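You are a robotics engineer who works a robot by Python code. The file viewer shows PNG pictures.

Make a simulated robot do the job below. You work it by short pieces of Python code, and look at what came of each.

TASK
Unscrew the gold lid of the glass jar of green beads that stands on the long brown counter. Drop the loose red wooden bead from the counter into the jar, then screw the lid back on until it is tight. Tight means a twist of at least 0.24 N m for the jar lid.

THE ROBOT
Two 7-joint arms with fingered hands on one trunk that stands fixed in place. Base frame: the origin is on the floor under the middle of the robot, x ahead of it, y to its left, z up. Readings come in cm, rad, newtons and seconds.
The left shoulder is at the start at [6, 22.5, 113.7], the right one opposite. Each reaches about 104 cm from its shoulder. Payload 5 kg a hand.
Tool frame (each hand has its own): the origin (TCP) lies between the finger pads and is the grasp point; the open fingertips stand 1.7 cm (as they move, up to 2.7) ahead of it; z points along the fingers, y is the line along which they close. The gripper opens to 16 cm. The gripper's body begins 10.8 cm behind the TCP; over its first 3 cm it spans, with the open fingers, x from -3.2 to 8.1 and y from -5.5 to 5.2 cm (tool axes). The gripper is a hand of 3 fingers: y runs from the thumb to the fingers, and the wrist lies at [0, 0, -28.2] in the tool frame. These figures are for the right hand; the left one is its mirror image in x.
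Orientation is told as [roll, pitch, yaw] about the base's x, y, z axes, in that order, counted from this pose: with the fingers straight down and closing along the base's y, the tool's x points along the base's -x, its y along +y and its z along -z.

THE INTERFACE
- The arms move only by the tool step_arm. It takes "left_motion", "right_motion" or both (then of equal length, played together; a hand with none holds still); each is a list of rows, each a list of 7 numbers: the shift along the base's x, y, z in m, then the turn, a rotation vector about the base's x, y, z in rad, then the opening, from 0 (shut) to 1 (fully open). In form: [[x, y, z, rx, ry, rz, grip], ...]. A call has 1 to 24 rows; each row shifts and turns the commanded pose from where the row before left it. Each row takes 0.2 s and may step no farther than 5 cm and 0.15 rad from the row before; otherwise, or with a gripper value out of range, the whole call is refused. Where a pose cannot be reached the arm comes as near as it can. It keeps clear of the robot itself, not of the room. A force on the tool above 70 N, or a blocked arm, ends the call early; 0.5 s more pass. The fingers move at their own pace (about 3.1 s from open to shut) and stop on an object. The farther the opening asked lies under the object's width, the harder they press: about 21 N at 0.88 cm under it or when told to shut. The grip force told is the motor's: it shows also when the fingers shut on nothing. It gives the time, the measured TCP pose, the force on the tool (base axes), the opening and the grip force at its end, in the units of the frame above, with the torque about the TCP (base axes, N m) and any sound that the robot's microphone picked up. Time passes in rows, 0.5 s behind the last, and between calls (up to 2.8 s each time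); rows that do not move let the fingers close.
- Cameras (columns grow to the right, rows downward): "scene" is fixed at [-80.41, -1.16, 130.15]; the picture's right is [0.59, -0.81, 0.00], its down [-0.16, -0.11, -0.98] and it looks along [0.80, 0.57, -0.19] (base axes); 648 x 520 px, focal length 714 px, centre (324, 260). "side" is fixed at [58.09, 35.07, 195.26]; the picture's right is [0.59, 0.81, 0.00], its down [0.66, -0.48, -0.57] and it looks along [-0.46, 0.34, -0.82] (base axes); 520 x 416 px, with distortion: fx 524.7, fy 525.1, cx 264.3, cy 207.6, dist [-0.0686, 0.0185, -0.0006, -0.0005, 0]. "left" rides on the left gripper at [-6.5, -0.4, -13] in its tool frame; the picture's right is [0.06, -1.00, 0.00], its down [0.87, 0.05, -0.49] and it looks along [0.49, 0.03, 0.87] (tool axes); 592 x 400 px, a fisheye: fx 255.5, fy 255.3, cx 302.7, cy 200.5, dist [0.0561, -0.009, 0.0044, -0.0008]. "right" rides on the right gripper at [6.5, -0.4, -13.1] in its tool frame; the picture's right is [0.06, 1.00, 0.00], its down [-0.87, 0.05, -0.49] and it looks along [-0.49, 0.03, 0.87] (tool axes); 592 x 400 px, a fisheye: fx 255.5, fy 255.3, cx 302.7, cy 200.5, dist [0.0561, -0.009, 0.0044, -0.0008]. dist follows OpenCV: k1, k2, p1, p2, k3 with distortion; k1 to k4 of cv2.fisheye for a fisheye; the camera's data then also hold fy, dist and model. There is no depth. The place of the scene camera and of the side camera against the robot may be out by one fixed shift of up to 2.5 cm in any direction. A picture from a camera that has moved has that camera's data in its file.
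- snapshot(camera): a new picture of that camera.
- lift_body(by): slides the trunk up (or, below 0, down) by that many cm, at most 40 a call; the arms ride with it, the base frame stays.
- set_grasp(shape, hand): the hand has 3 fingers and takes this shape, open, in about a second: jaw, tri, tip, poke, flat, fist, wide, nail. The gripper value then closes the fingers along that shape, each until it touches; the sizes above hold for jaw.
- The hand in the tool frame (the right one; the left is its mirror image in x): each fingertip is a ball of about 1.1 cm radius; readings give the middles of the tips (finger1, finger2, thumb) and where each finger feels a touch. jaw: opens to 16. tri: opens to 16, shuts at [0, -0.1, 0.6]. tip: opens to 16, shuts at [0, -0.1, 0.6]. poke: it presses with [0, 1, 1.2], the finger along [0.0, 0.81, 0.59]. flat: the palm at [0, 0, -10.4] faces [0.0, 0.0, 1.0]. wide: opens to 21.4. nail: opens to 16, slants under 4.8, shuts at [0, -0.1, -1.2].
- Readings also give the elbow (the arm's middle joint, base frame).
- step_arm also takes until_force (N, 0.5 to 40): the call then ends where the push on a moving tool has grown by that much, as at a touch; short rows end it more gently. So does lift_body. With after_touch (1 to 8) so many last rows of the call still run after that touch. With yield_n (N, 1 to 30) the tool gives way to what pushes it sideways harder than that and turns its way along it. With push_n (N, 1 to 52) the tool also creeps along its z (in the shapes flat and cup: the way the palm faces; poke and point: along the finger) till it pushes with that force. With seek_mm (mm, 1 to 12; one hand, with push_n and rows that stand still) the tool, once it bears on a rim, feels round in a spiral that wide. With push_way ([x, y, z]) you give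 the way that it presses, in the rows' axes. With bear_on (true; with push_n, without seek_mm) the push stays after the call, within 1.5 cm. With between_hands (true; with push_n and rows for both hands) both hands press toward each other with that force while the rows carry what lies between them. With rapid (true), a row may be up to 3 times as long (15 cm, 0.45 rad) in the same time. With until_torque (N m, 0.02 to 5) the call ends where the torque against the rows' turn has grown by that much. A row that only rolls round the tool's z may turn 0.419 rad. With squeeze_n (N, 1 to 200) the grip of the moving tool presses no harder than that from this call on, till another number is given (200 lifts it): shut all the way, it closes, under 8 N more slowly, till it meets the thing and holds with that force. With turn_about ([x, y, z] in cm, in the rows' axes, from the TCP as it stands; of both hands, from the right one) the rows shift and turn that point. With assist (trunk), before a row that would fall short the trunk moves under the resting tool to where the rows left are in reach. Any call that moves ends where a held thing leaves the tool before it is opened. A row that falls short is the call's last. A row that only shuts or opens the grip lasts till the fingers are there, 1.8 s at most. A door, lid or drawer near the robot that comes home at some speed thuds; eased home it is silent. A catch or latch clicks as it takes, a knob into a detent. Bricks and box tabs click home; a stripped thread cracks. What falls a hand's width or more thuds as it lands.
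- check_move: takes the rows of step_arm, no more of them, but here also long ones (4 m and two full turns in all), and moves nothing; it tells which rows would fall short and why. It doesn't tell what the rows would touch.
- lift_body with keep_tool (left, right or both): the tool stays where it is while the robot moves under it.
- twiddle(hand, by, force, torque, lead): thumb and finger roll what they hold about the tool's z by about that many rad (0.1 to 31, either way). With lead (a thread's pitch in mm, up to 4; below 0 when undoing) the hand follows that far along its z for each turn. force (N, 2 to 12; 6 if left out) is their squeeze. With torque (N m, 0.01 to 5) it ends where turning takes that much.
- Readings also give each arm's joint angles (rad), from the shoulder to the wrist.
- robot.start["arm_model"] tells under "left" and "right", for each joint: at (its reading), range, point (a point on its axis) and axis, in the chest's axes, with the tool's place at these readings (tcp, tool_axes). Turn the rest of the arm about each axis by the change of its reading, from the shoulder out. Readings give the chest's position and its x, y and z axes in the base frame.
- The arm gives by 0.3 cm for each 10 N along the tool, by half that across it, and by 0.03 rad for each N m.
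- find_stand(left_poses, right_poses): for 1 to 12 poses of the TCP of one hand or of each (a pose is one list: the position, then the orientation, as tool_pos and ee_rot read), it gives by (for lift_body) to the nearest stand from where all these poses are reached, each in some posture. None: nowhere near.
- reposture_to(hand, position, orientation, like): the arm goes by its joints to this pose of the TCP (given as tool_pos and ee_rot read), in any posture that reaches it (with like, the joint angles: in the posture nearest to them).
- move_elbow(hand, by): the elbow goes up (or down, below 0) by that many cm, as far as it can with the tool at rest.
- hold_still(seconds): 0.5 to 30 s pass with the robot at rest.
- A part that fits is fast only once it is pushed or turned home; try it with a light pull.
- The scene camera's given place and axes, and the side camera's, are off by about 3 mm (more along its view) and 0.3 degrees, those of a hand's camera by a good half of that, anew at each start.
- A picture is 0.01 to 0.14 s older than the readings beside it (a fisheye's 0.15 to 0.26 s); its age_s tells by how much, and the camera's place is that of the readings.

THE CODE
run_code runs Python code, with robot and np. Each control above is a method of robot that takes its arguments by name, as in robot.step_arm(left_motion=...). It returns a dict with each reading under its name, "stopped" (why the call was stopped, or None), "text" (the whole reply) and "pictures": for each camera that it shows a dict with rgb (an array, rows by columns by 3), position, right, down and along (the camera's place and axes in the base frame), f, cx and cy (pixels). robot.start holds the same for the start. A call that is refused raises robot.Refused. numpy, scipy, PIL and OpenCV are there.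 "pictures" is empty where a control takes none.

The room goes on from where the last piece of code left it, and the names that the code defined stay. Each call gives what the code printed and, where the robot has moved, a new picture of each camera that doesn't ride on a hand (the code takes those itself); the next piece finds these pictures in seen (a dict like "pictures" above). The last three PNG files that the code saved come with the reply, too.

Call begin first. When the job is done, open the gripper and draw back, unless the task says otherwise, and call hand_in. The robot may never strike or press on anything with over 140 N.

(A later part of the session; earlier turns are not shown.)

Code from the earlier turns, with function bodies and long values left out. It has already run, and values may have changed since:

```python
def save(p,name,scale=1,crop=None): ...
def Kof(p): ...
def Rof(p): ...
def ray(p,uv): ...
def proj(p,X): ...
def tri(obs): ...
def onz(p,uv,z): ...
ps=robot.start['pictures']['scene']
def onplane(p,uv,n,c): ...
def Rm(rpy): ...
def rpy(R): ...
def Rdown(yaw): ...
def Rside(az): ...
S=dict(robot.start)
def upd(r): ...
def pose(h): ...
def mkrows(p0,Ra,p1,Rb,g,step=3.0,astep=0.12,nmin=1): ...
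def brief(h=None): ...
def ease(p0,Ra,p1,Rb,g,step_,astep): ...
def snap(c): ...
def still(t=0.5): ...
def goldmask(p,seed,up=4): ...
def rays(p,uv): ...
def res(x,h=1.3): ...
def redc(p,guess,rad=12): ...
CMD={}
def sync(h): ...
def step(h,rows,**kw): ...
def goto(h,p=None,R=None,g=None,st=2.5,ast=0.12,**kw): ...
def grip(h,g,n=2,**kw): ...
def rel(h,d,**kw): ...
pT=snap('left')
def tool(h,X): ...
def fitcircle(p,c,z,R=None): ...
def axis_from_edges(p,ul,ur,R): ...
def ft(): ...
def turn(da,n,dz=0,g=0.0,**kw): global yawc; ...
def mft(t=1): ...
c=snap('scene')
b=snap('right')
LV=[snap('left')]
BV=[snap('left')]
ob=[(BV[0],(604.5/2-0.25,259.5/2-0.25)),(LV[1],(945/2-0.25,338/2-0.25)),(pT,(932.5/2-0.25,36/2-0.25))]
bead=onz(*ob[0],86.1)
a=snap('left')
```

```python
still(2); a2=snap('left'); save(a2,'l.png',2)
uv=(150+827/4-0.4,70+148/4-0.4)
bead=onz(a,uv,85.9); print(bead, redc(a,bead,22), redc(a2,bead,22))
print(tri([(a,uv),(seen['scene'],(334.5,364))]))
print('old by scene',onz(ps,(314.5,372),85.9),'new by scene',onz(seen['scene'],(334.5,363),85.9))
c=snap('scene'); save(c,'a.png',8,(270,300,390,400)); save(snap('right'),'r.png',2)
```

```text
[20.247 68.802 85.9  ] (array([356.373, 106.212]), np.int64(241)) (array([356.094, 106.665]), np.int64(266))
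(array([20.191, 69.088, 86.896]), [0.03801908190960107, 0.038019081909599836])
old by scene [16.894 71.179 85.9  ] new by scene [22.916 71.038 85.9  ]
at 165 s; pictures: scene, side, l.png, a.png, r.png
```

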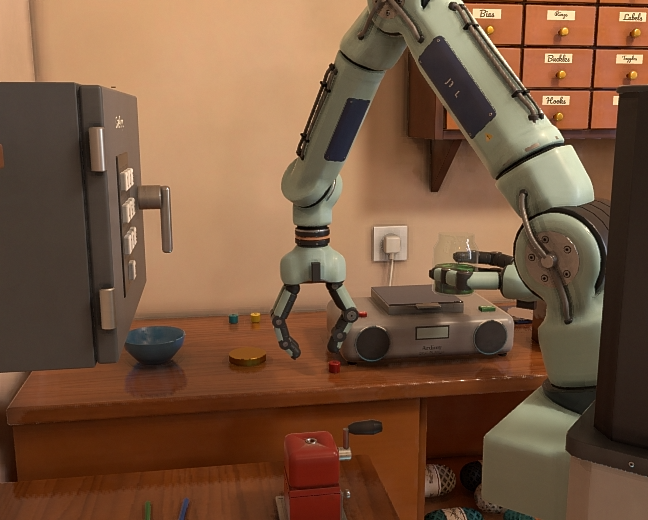

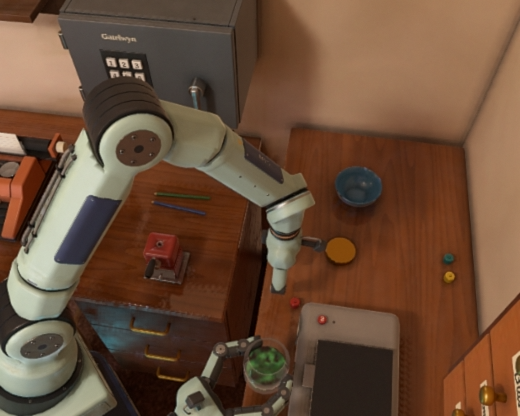

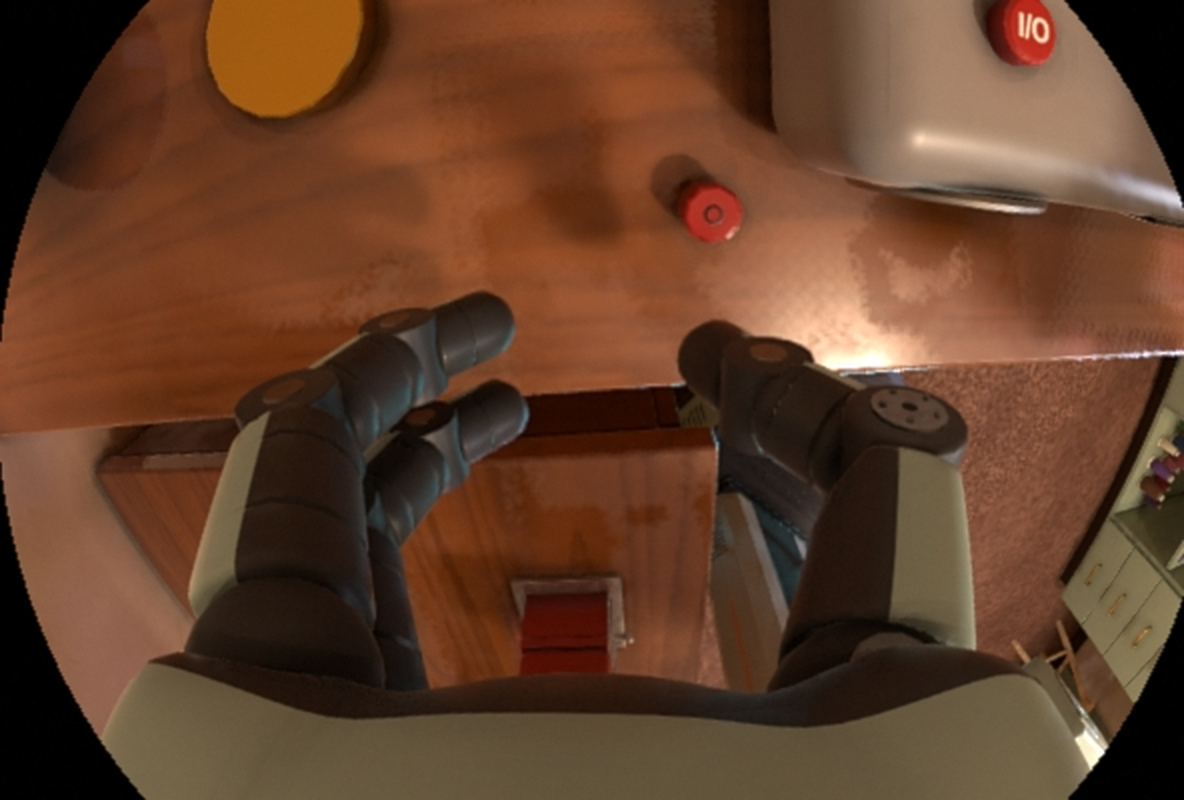

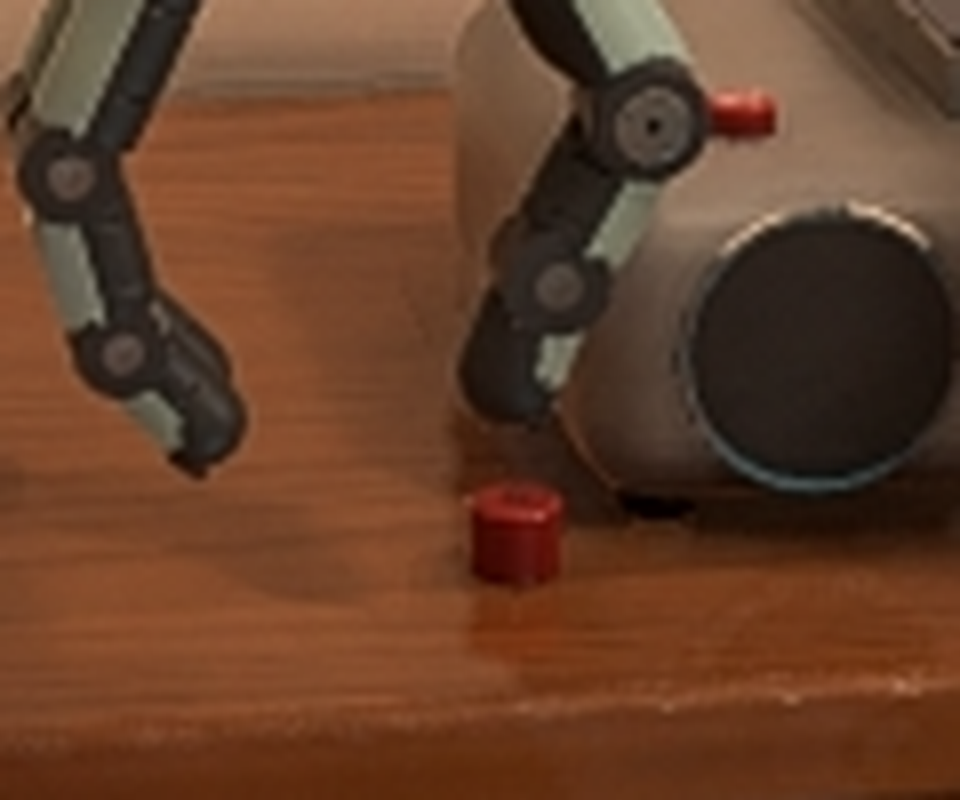

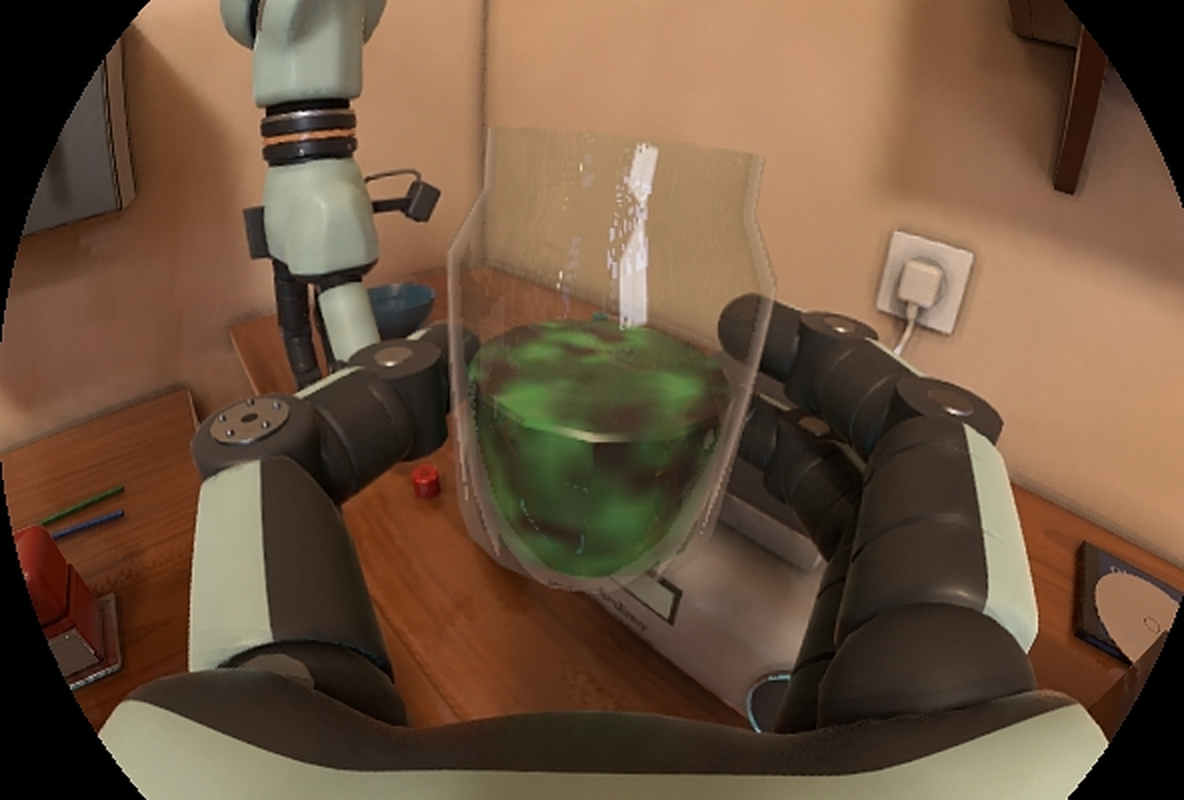

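```python
for uv in [(772,20),(775,125),(812,170),(860,185),(1040,208)]:
    print(uv,onz(a2,np.array(uv)/2,86),onz(a2,np.array(uv)/2,88))
goto('left',[15,69,97],Rdown(0.0),st=2.5)
goto('left',[20.2,68.7,97],Rdown(0.0),g=0.25,st=2); still(); brief('left')
a=snap('left'); BV.append(a); save(a,'l.png',2)
```

```text
(772, 20) [26.427 71.926 86.   ] [25.659 72.087 88.   ]
(775, 125) [23.922 69.4   86.   ] [23.44  69.848 88.   ]
(812, 170) [23.813 67.363 86.   ] [23.343 68.043 88.   ]
(860, 185) [24.815 65.689 86.   ] [24.231 66.56  88.   ]
(1040, 208) [30.921 59.135 86.   ] [29.642 60.752 88.   ]
left t 168.7 pos [20.28, 68.73, 97.03] rot [0.0, -0.004, -0.026] F [-0.2, 1.2, 0.4] T [0.02, -0.01, -0.02] w 3.82 gf 0.1 j [1.372, 0.127, 0.161, 1.927, -0.433, 0.897, 0.211]
at 169 s; pictures: scene, side, l.png
```

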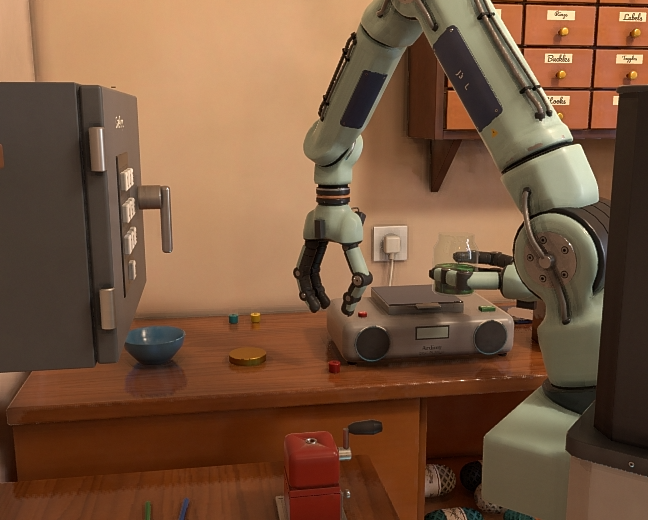

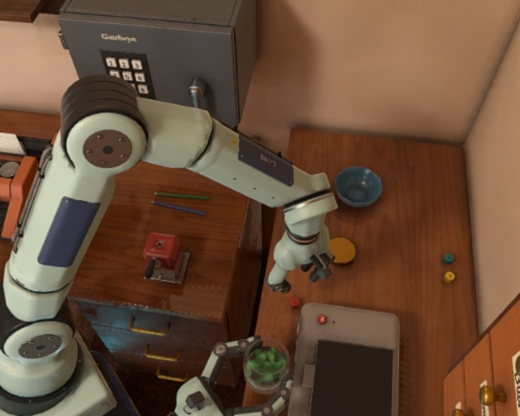

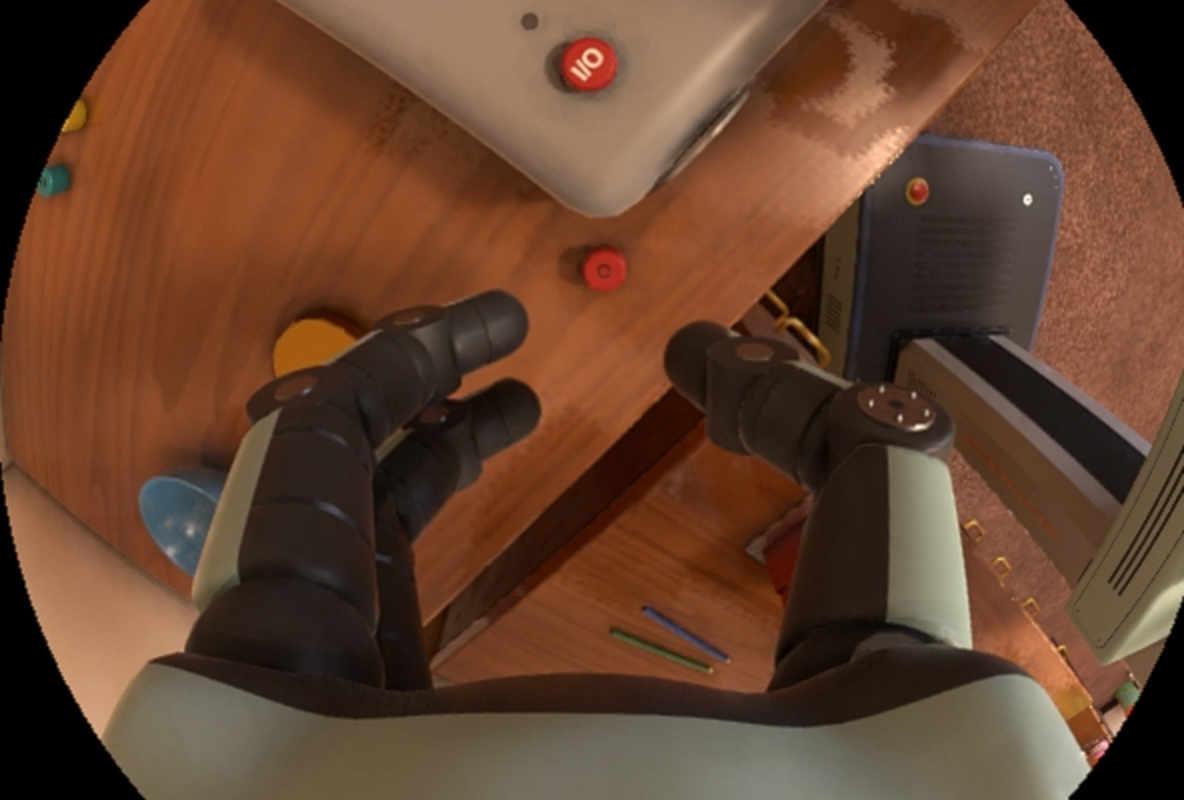

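```python
print(onz(a,(604/2-.25,271/2-.25),85.9))
goto('left',[20.2,68.7,89.3],Rdown(0.02),st=1.5,until_force=5); still(); brief('left')
a=snap('left'); save(a,'l.png',4,(150,70,450,290))
```

```text
[20.607 68.822 85.9  ]
left t 172.7 pos [20.35, 68.76, 89.26] rot [-0.003, -0.004, -0.007] F [0.5, -0.7, 0.2] T [0.01, 0.03, 0.01] w 3.83 gf 0.0 j [1.396, 0.267, 0.176, 1.963, -0.457, 0.7, 0.353]
at 173 s; pictures: scene, side, l.png
```

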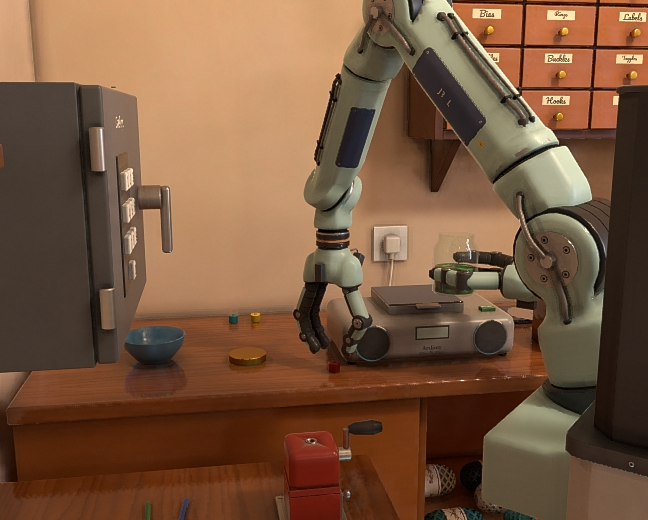

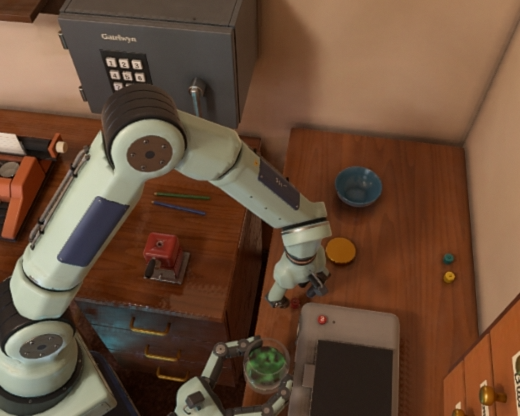

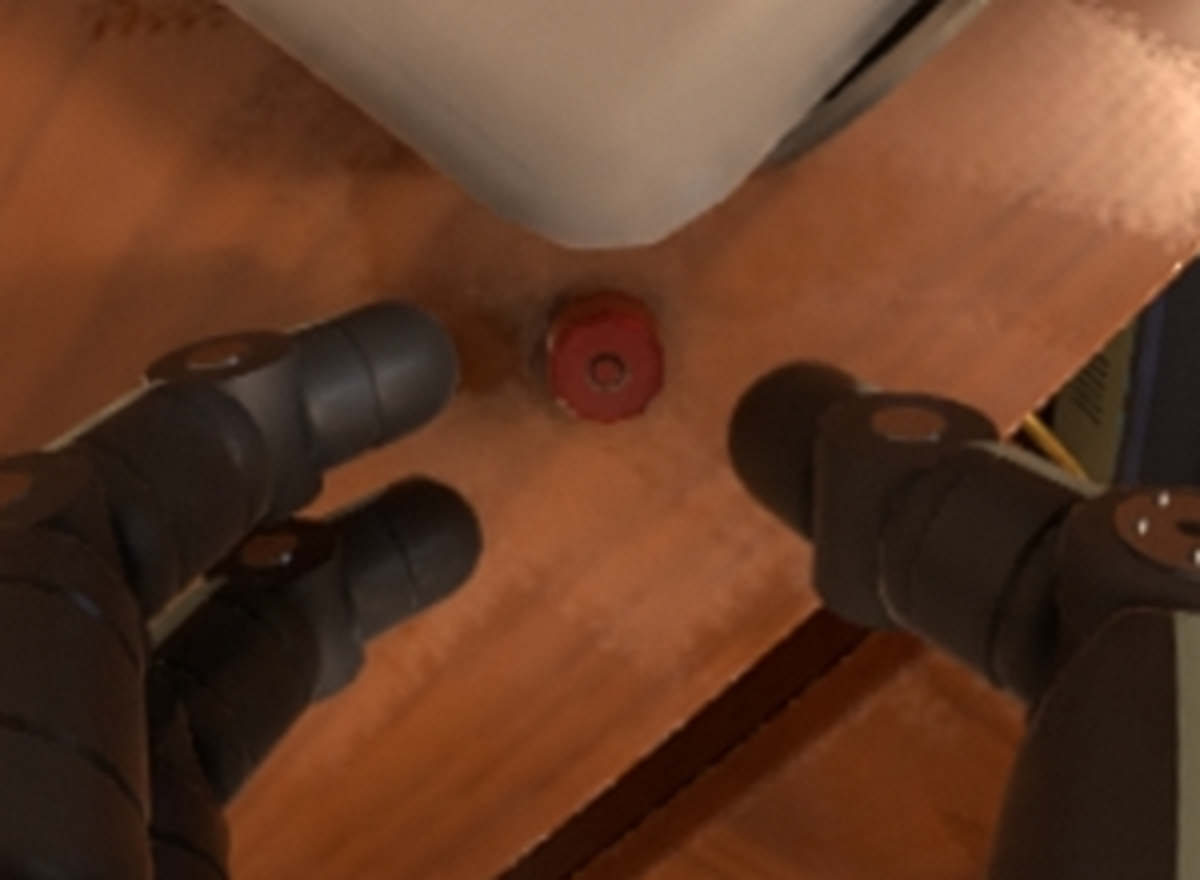

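```python
X=onz(a,(150+606/4-.4,70+370/4-.4),85.8); print(X,tool('left',X))
print('dia',np.linalg.norm(onz(a,(150+548/4,70+370/4),85.6)-onz(a,(150+664/4,70+370/4),85.6)))
p,_=pose('left')
d=np.array([X[0]-p[0],(X[1]-0.15-0.2)-p[1],86.02-p[2]]); print(d)
rel('left',[d[0],d[1],0]); rel('left',[0,0,d[2]],st=0.5,until_force=3); still(); brief('left')
a=snap('left'); save(a,'l0.png',4,(150,70,450,290))
r=step('left',[[0,0,0,0,0,0,g] for g in (0.2,0.16,0.13,0.1,0.0,0.0,0.0)],squeeze_n=8); still(); brief('left'); print(S['left_fingertips'],r.get('left_touch'))
a=snap('left'); save(a,'l.png',4,(150,70,450,290))
```

```text
[20.517 68.753 85.8  ] [-0.153  0.004  3.461]
dia 2.021212026149039
[ 0.167 -0.357 -3.24 ]
left t 175.8 pos [20.46, 68.35, 86.13] rot [-0.003, -0.004, -0.007] F [0.3, -0.1, 0.5] T [0.0, -0.02, 0.01] w 3.83 gf 0.0 j [1.372, 0.326, 0.148, 1.981, -0.469, 0.613, 0.414]
left t 179.8 pos [20.46, 68.35, 86.13] rot [-0.003, -0.004, -0.007] F [0.3, -0.4, 0.3] T [0.01, 0.01, 0.0] w 1.34 gf 7.9 j [1.372, 0.326, 0.15, 1.981, -0.469, 0.613, 0.414]
[[-1.45, 1.72, 0.59], [1.47, 1.27, 0.5], [-0.01, -1.64, 0.42]] [[-0.92, 1.13, 0.5], [0.92, 0.9, 0.48], [-0.04, -0.55, 0.43]]
at 180 s; pictures: scene, side, l0.png, l.png
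```

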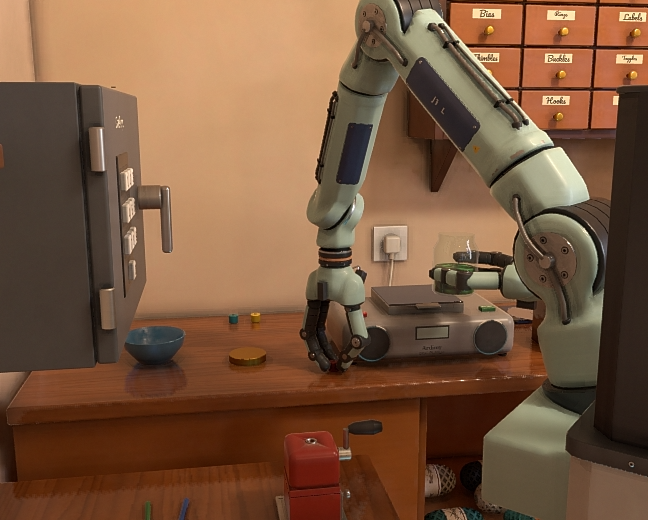

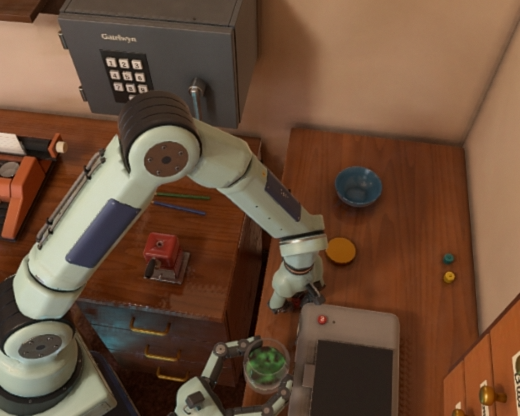

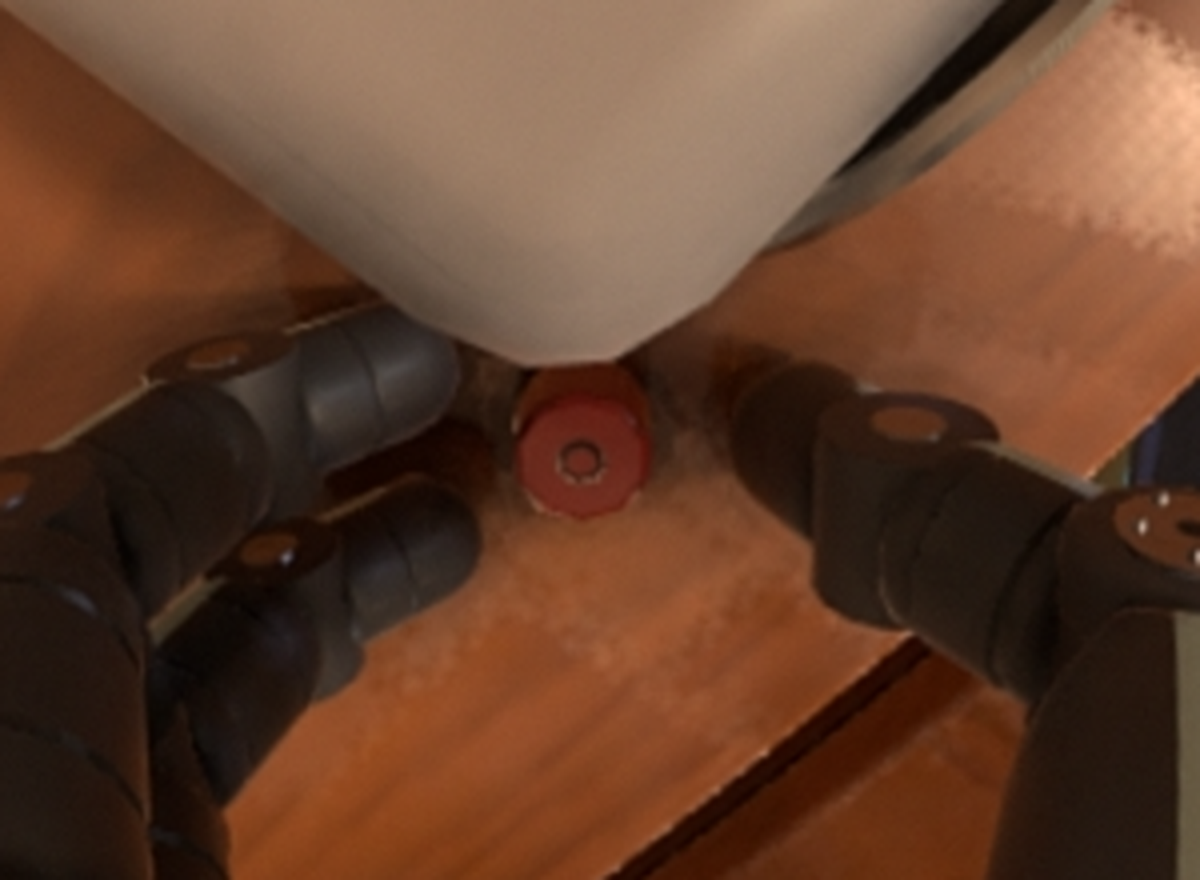

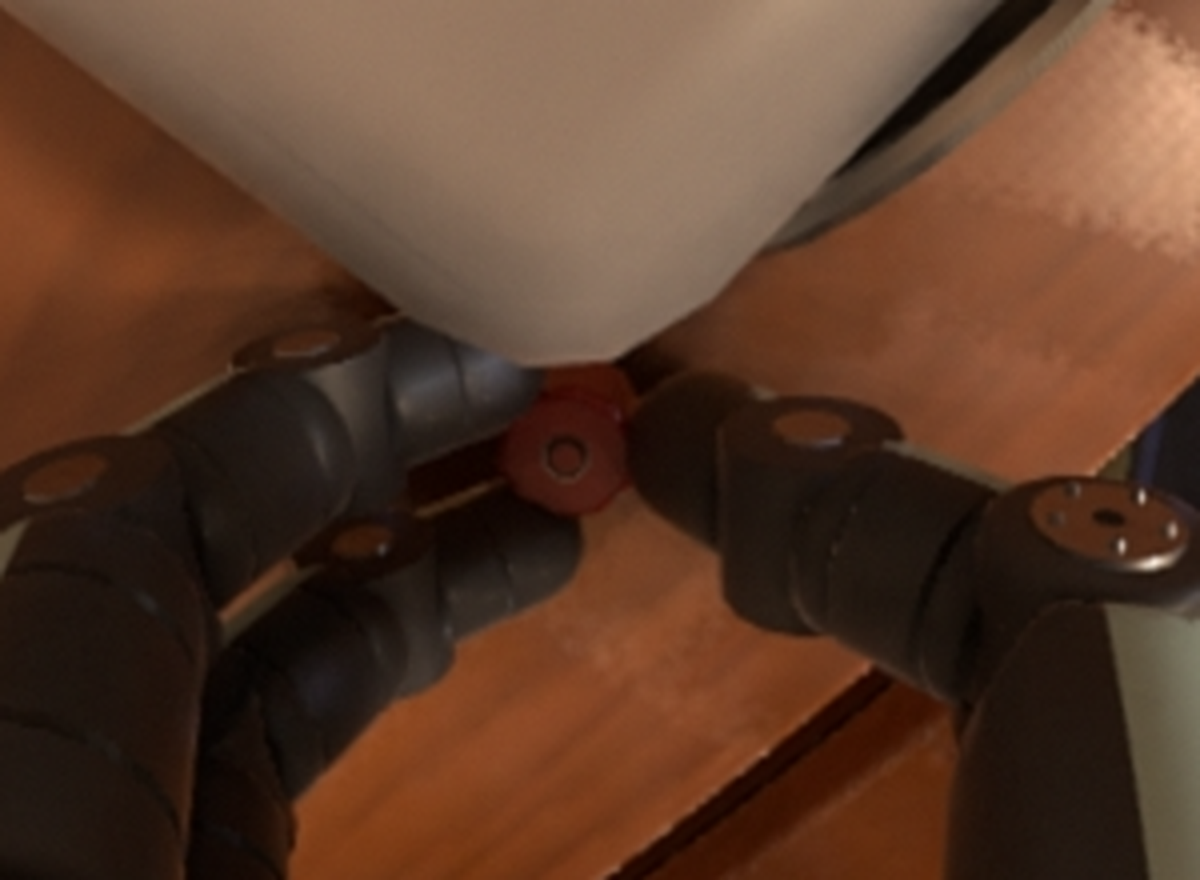

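```python
rel('left',[0,0,2],st=0.8); brief('left')
goto('left',[19.5,68.4,100],st=2); goto('left',[20,68,116],st=2.5); brief('left')
goto('left',[33.2,51.3,116],Rdown(0.3),st=2.2); still(); brief()
a=snap('left'); b=snap('right'); save(a,'l.png',4,(150,70,450,290)); save(b,'r.png',2); JV=[a]
```

```text
left t 181.2 pos [20.48, 68.28, 88.0] rot [-0.003, -0.004, -0.007] F [-0.8, -0.5, 0.1] T [0.03, -0.02, -0.03] w 1.34 gf 7.8 j [1.375, 0.286, 0.157, 1.979, -0.459, 0.66, 0.382]
left t 185.3 pos [20.14, 67.98, 116.14] rot [-0.003, -0.004, -0.007] F [-0.2, -0.3, -0.2] T [-0.02, 0.0, -0.01] w 1.26 gf 5.1 j [1.325, -0.101, 0.145, 1.672, -0.548, 1.48, -0.023]
left t 188.6 pos [33.48, 51.34, 115.89] rot [-0.005, 0.0, 0.275] F [-0.5, -0.2, -0.2] T [-0.01, 0.02, 0.0] w 1.26 gf 5.8 j [1.3, -0.232, 0.604, 1.913, -0.545, 1.421, 0.778]
right t 188.6 pos [33.09, 51.92, 103.05] rot [-1.793, 1.568, 2.92] F [0.0, -0.6, -0.1] T [0.03, -0.02, -0.01] w 6.73 gf 21.3 j [-0.087, 1.943, 1.23, 1.749, 0.005, -0.44, -0.105]
at 189 s; pictures: scene, side, l.png, r.png
```

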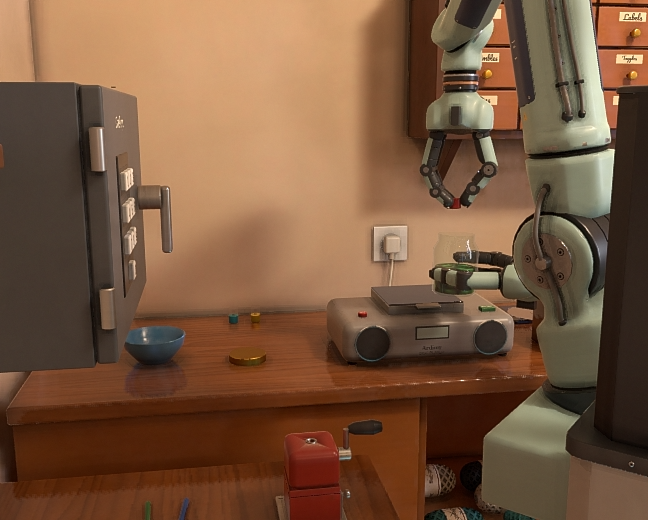

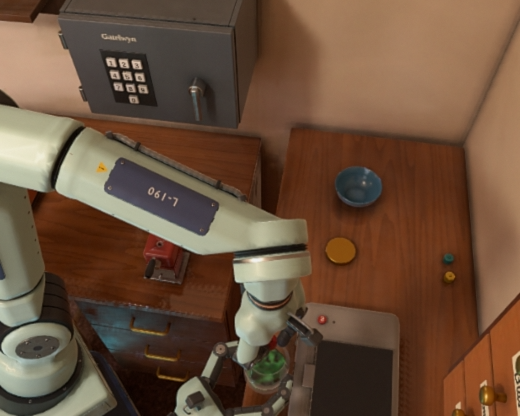

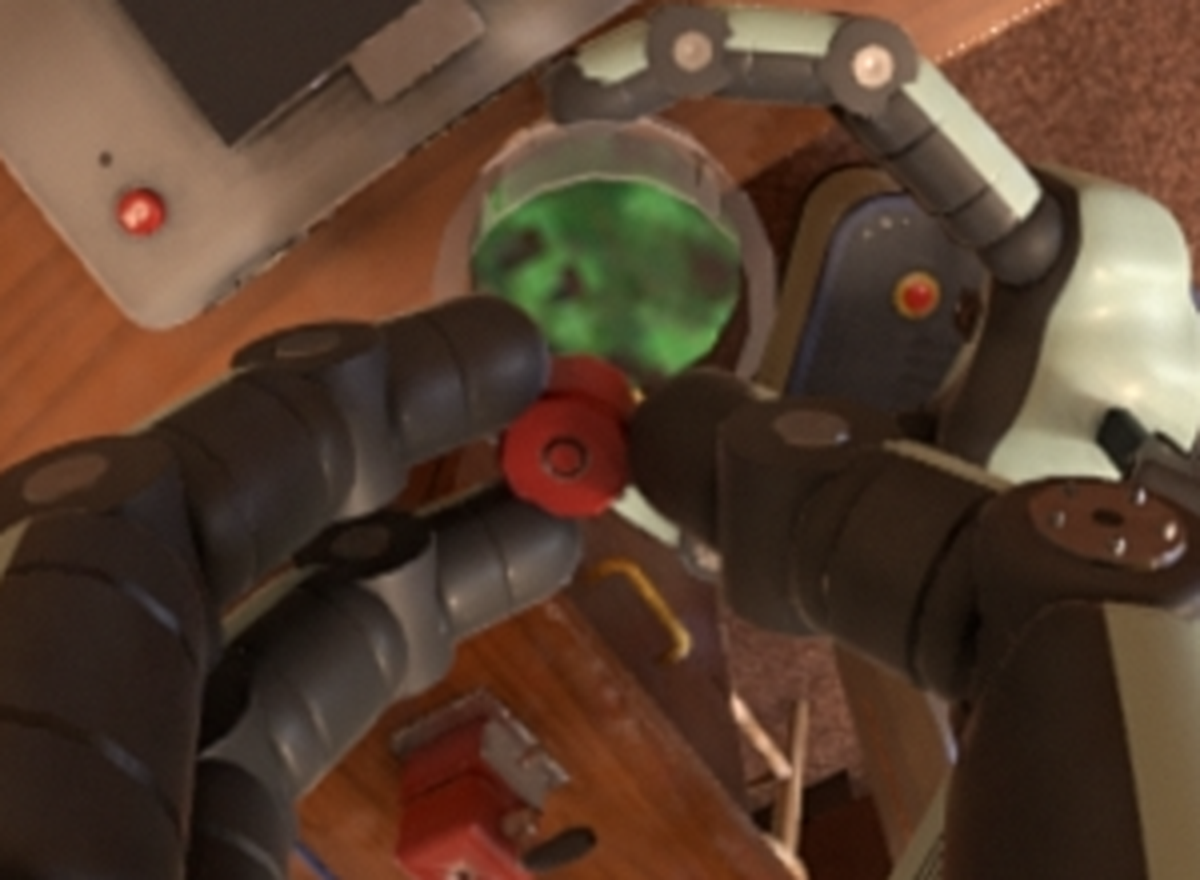

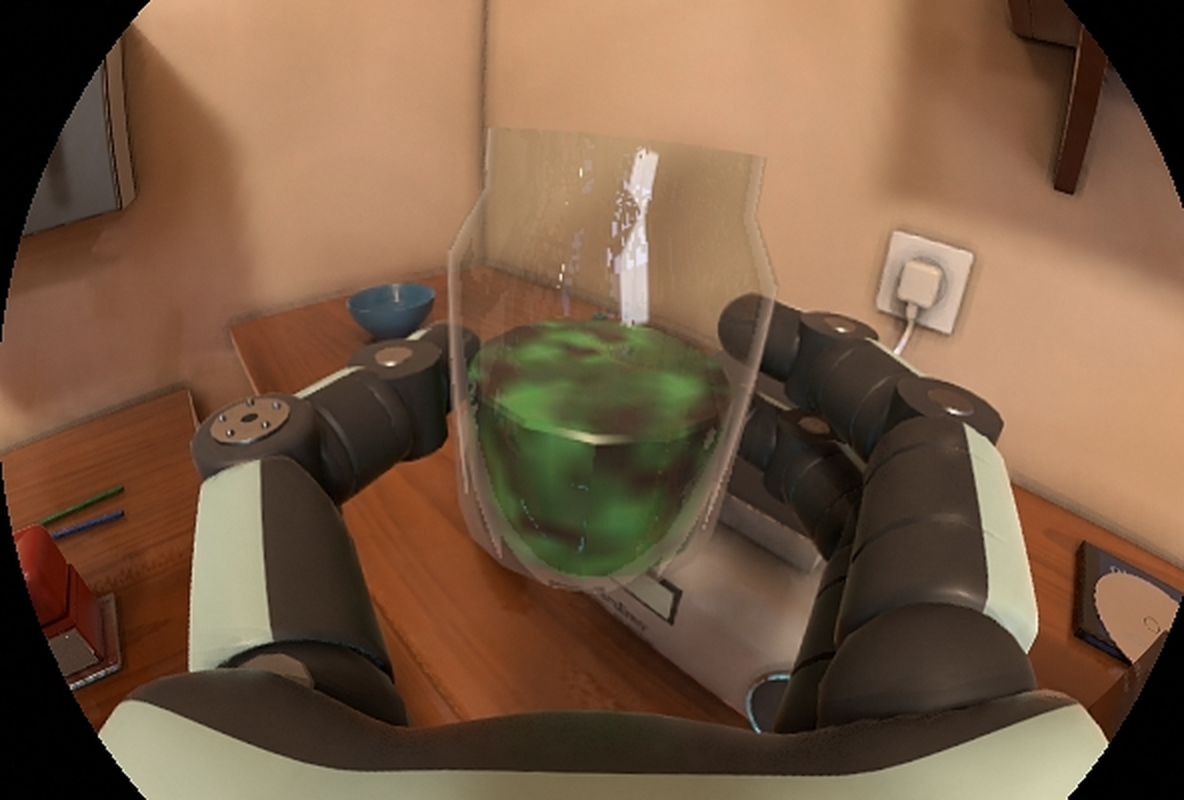

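```python
goto('left',[33.15,50.9,112.0],st=1,until_force=3); still(); brief('left')
a=snap('left'); b=snap('right'); c=snap('scene'); save(a,'l.png',4,(150,70,450,290)); save(b,'r.png',2); save(c,'a.png',8,(400,190,520,310))
```

```text
left t 191.2 pos [33.19, 50.81, 111.91] rot [-0.005, 0.0, 0.275] F [0.3, 0.1, -0.4] T [0.04, -0.04, 0.0] w 1.26 gf 5.3 j [1.295, -0.206, 0.602, 2.005, -0.522, 1.281, 0.857]
at 191 s; pictures: scene, side, l.png, r.png, a.png
```

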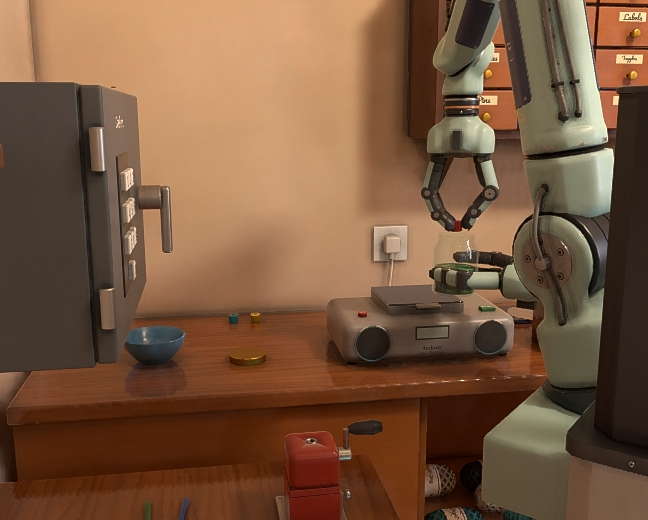

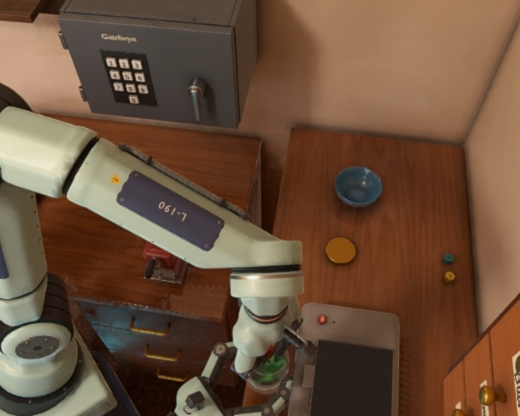

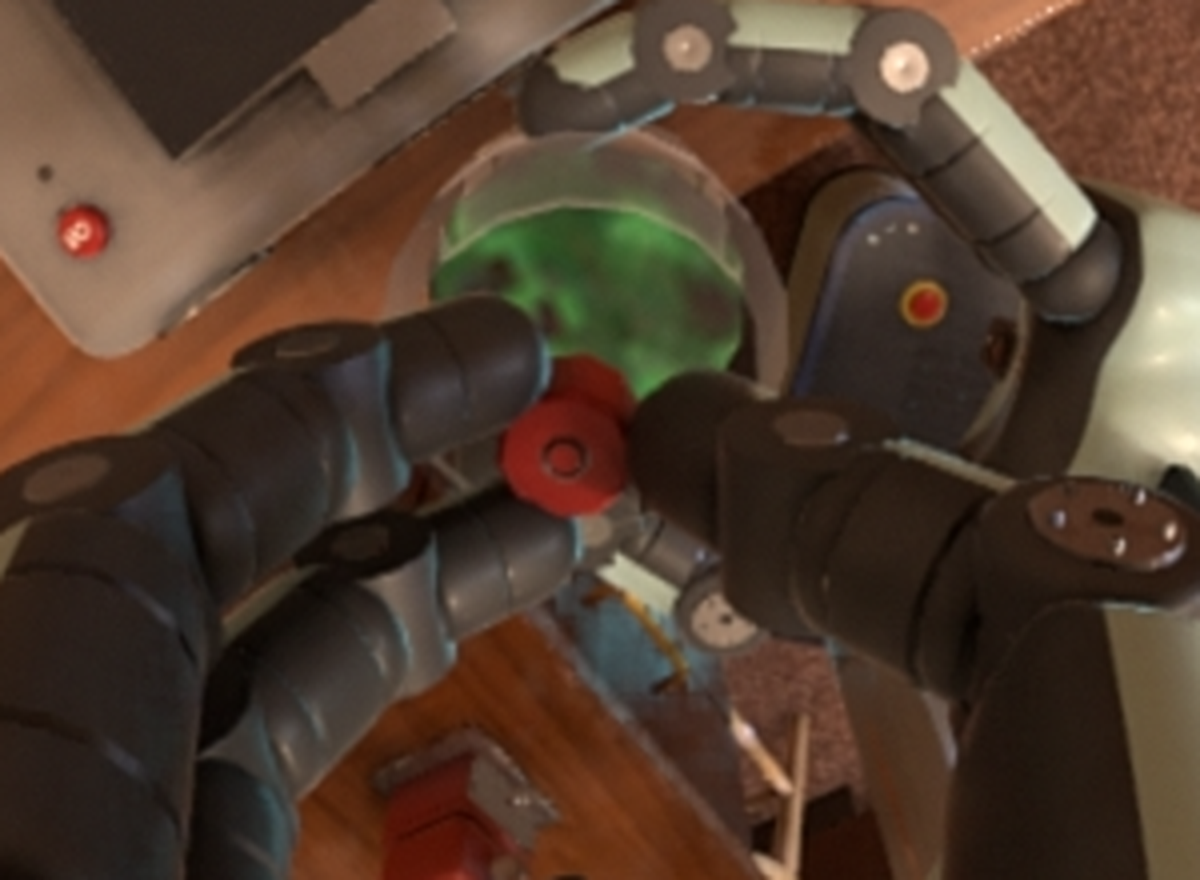

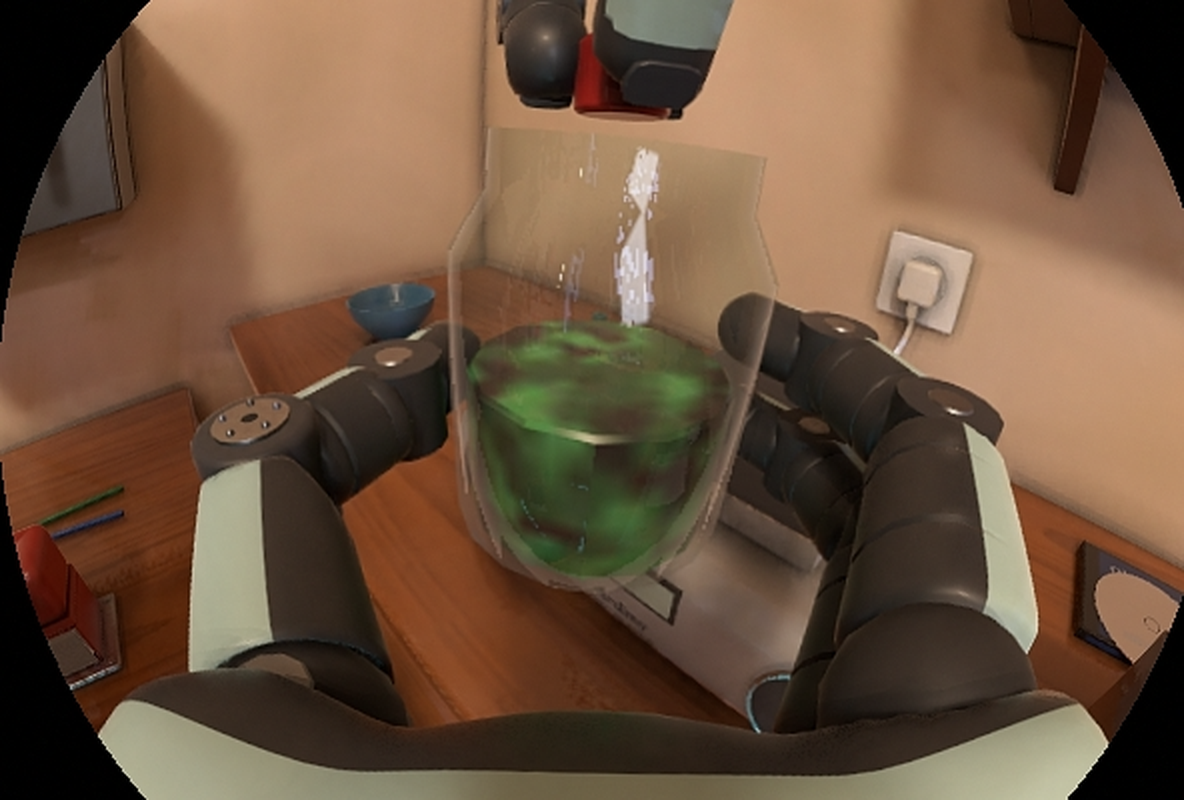

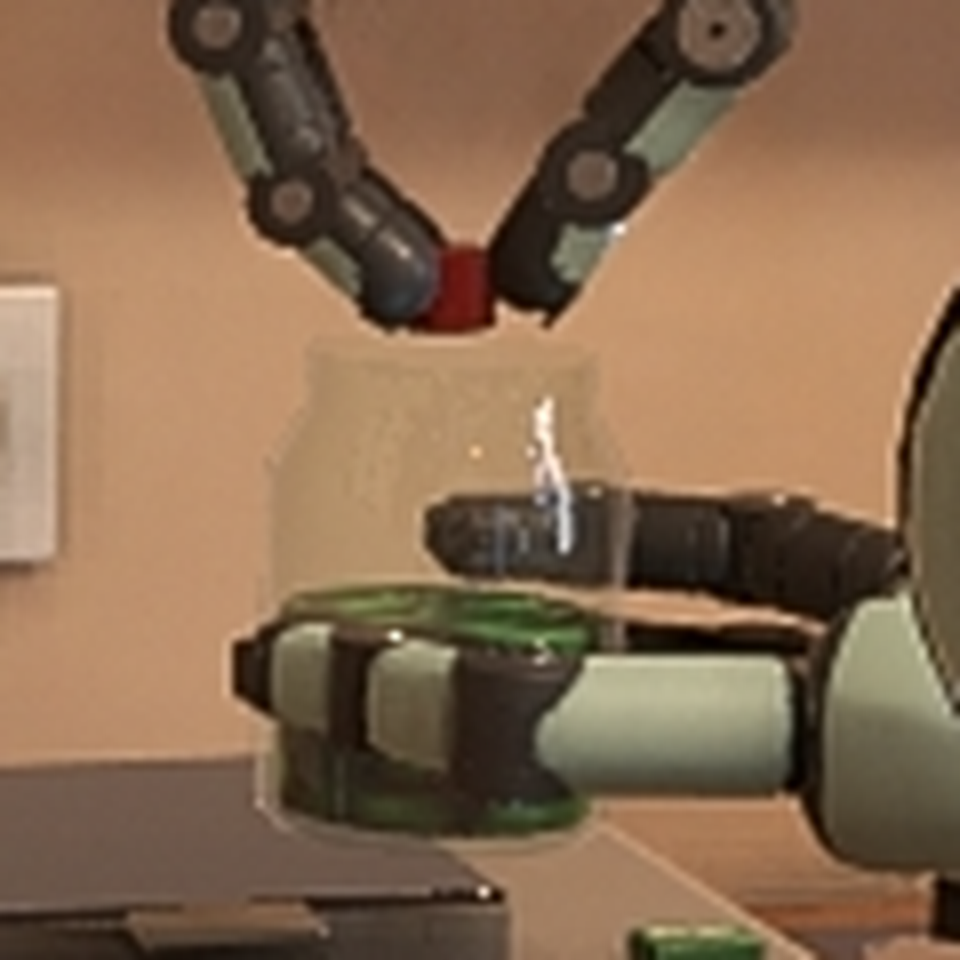

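```python
r=step('left',[[0,0,0,0,0,0,g] for g in (0.1,0.14,0.2,0.3)],squeeze_n=200); still(1); brief()
b=snap('right'); save(b,'r.png',2)
goto('left',[33.15,50.9,114.5],g=0.75,st=1); grip('left',0.75); still()
JV=[snap('left')]; save(JV[0],'l.png',4,(150,70,450,290))
```

```text
left t 194.6 pos [33.2, 50.81, 111.91] rot [-0.005, 0.0, 0.275] F [0.1, 0.2, -0.5] T [-0.03, 0.0, -0.03] w 4.8 gf 0.0 j [1.295, -0.206, 0.602, 2.005, -0.522, 1.281, 0.857]
right t 194.6 pos [33.09, 51.92, 103.05] rot [-1.807, 1.568, 2.905] F [0.4, -0.4, 0.3] T [0.0, -0.01, 0.01] w 6.73 gf 21.0 j [-0.087, 1.943, 1.23, 1.749, 0.005, -0.44, -0.105]
at 197 s; pictures: scene, side, r.png, l.png
```

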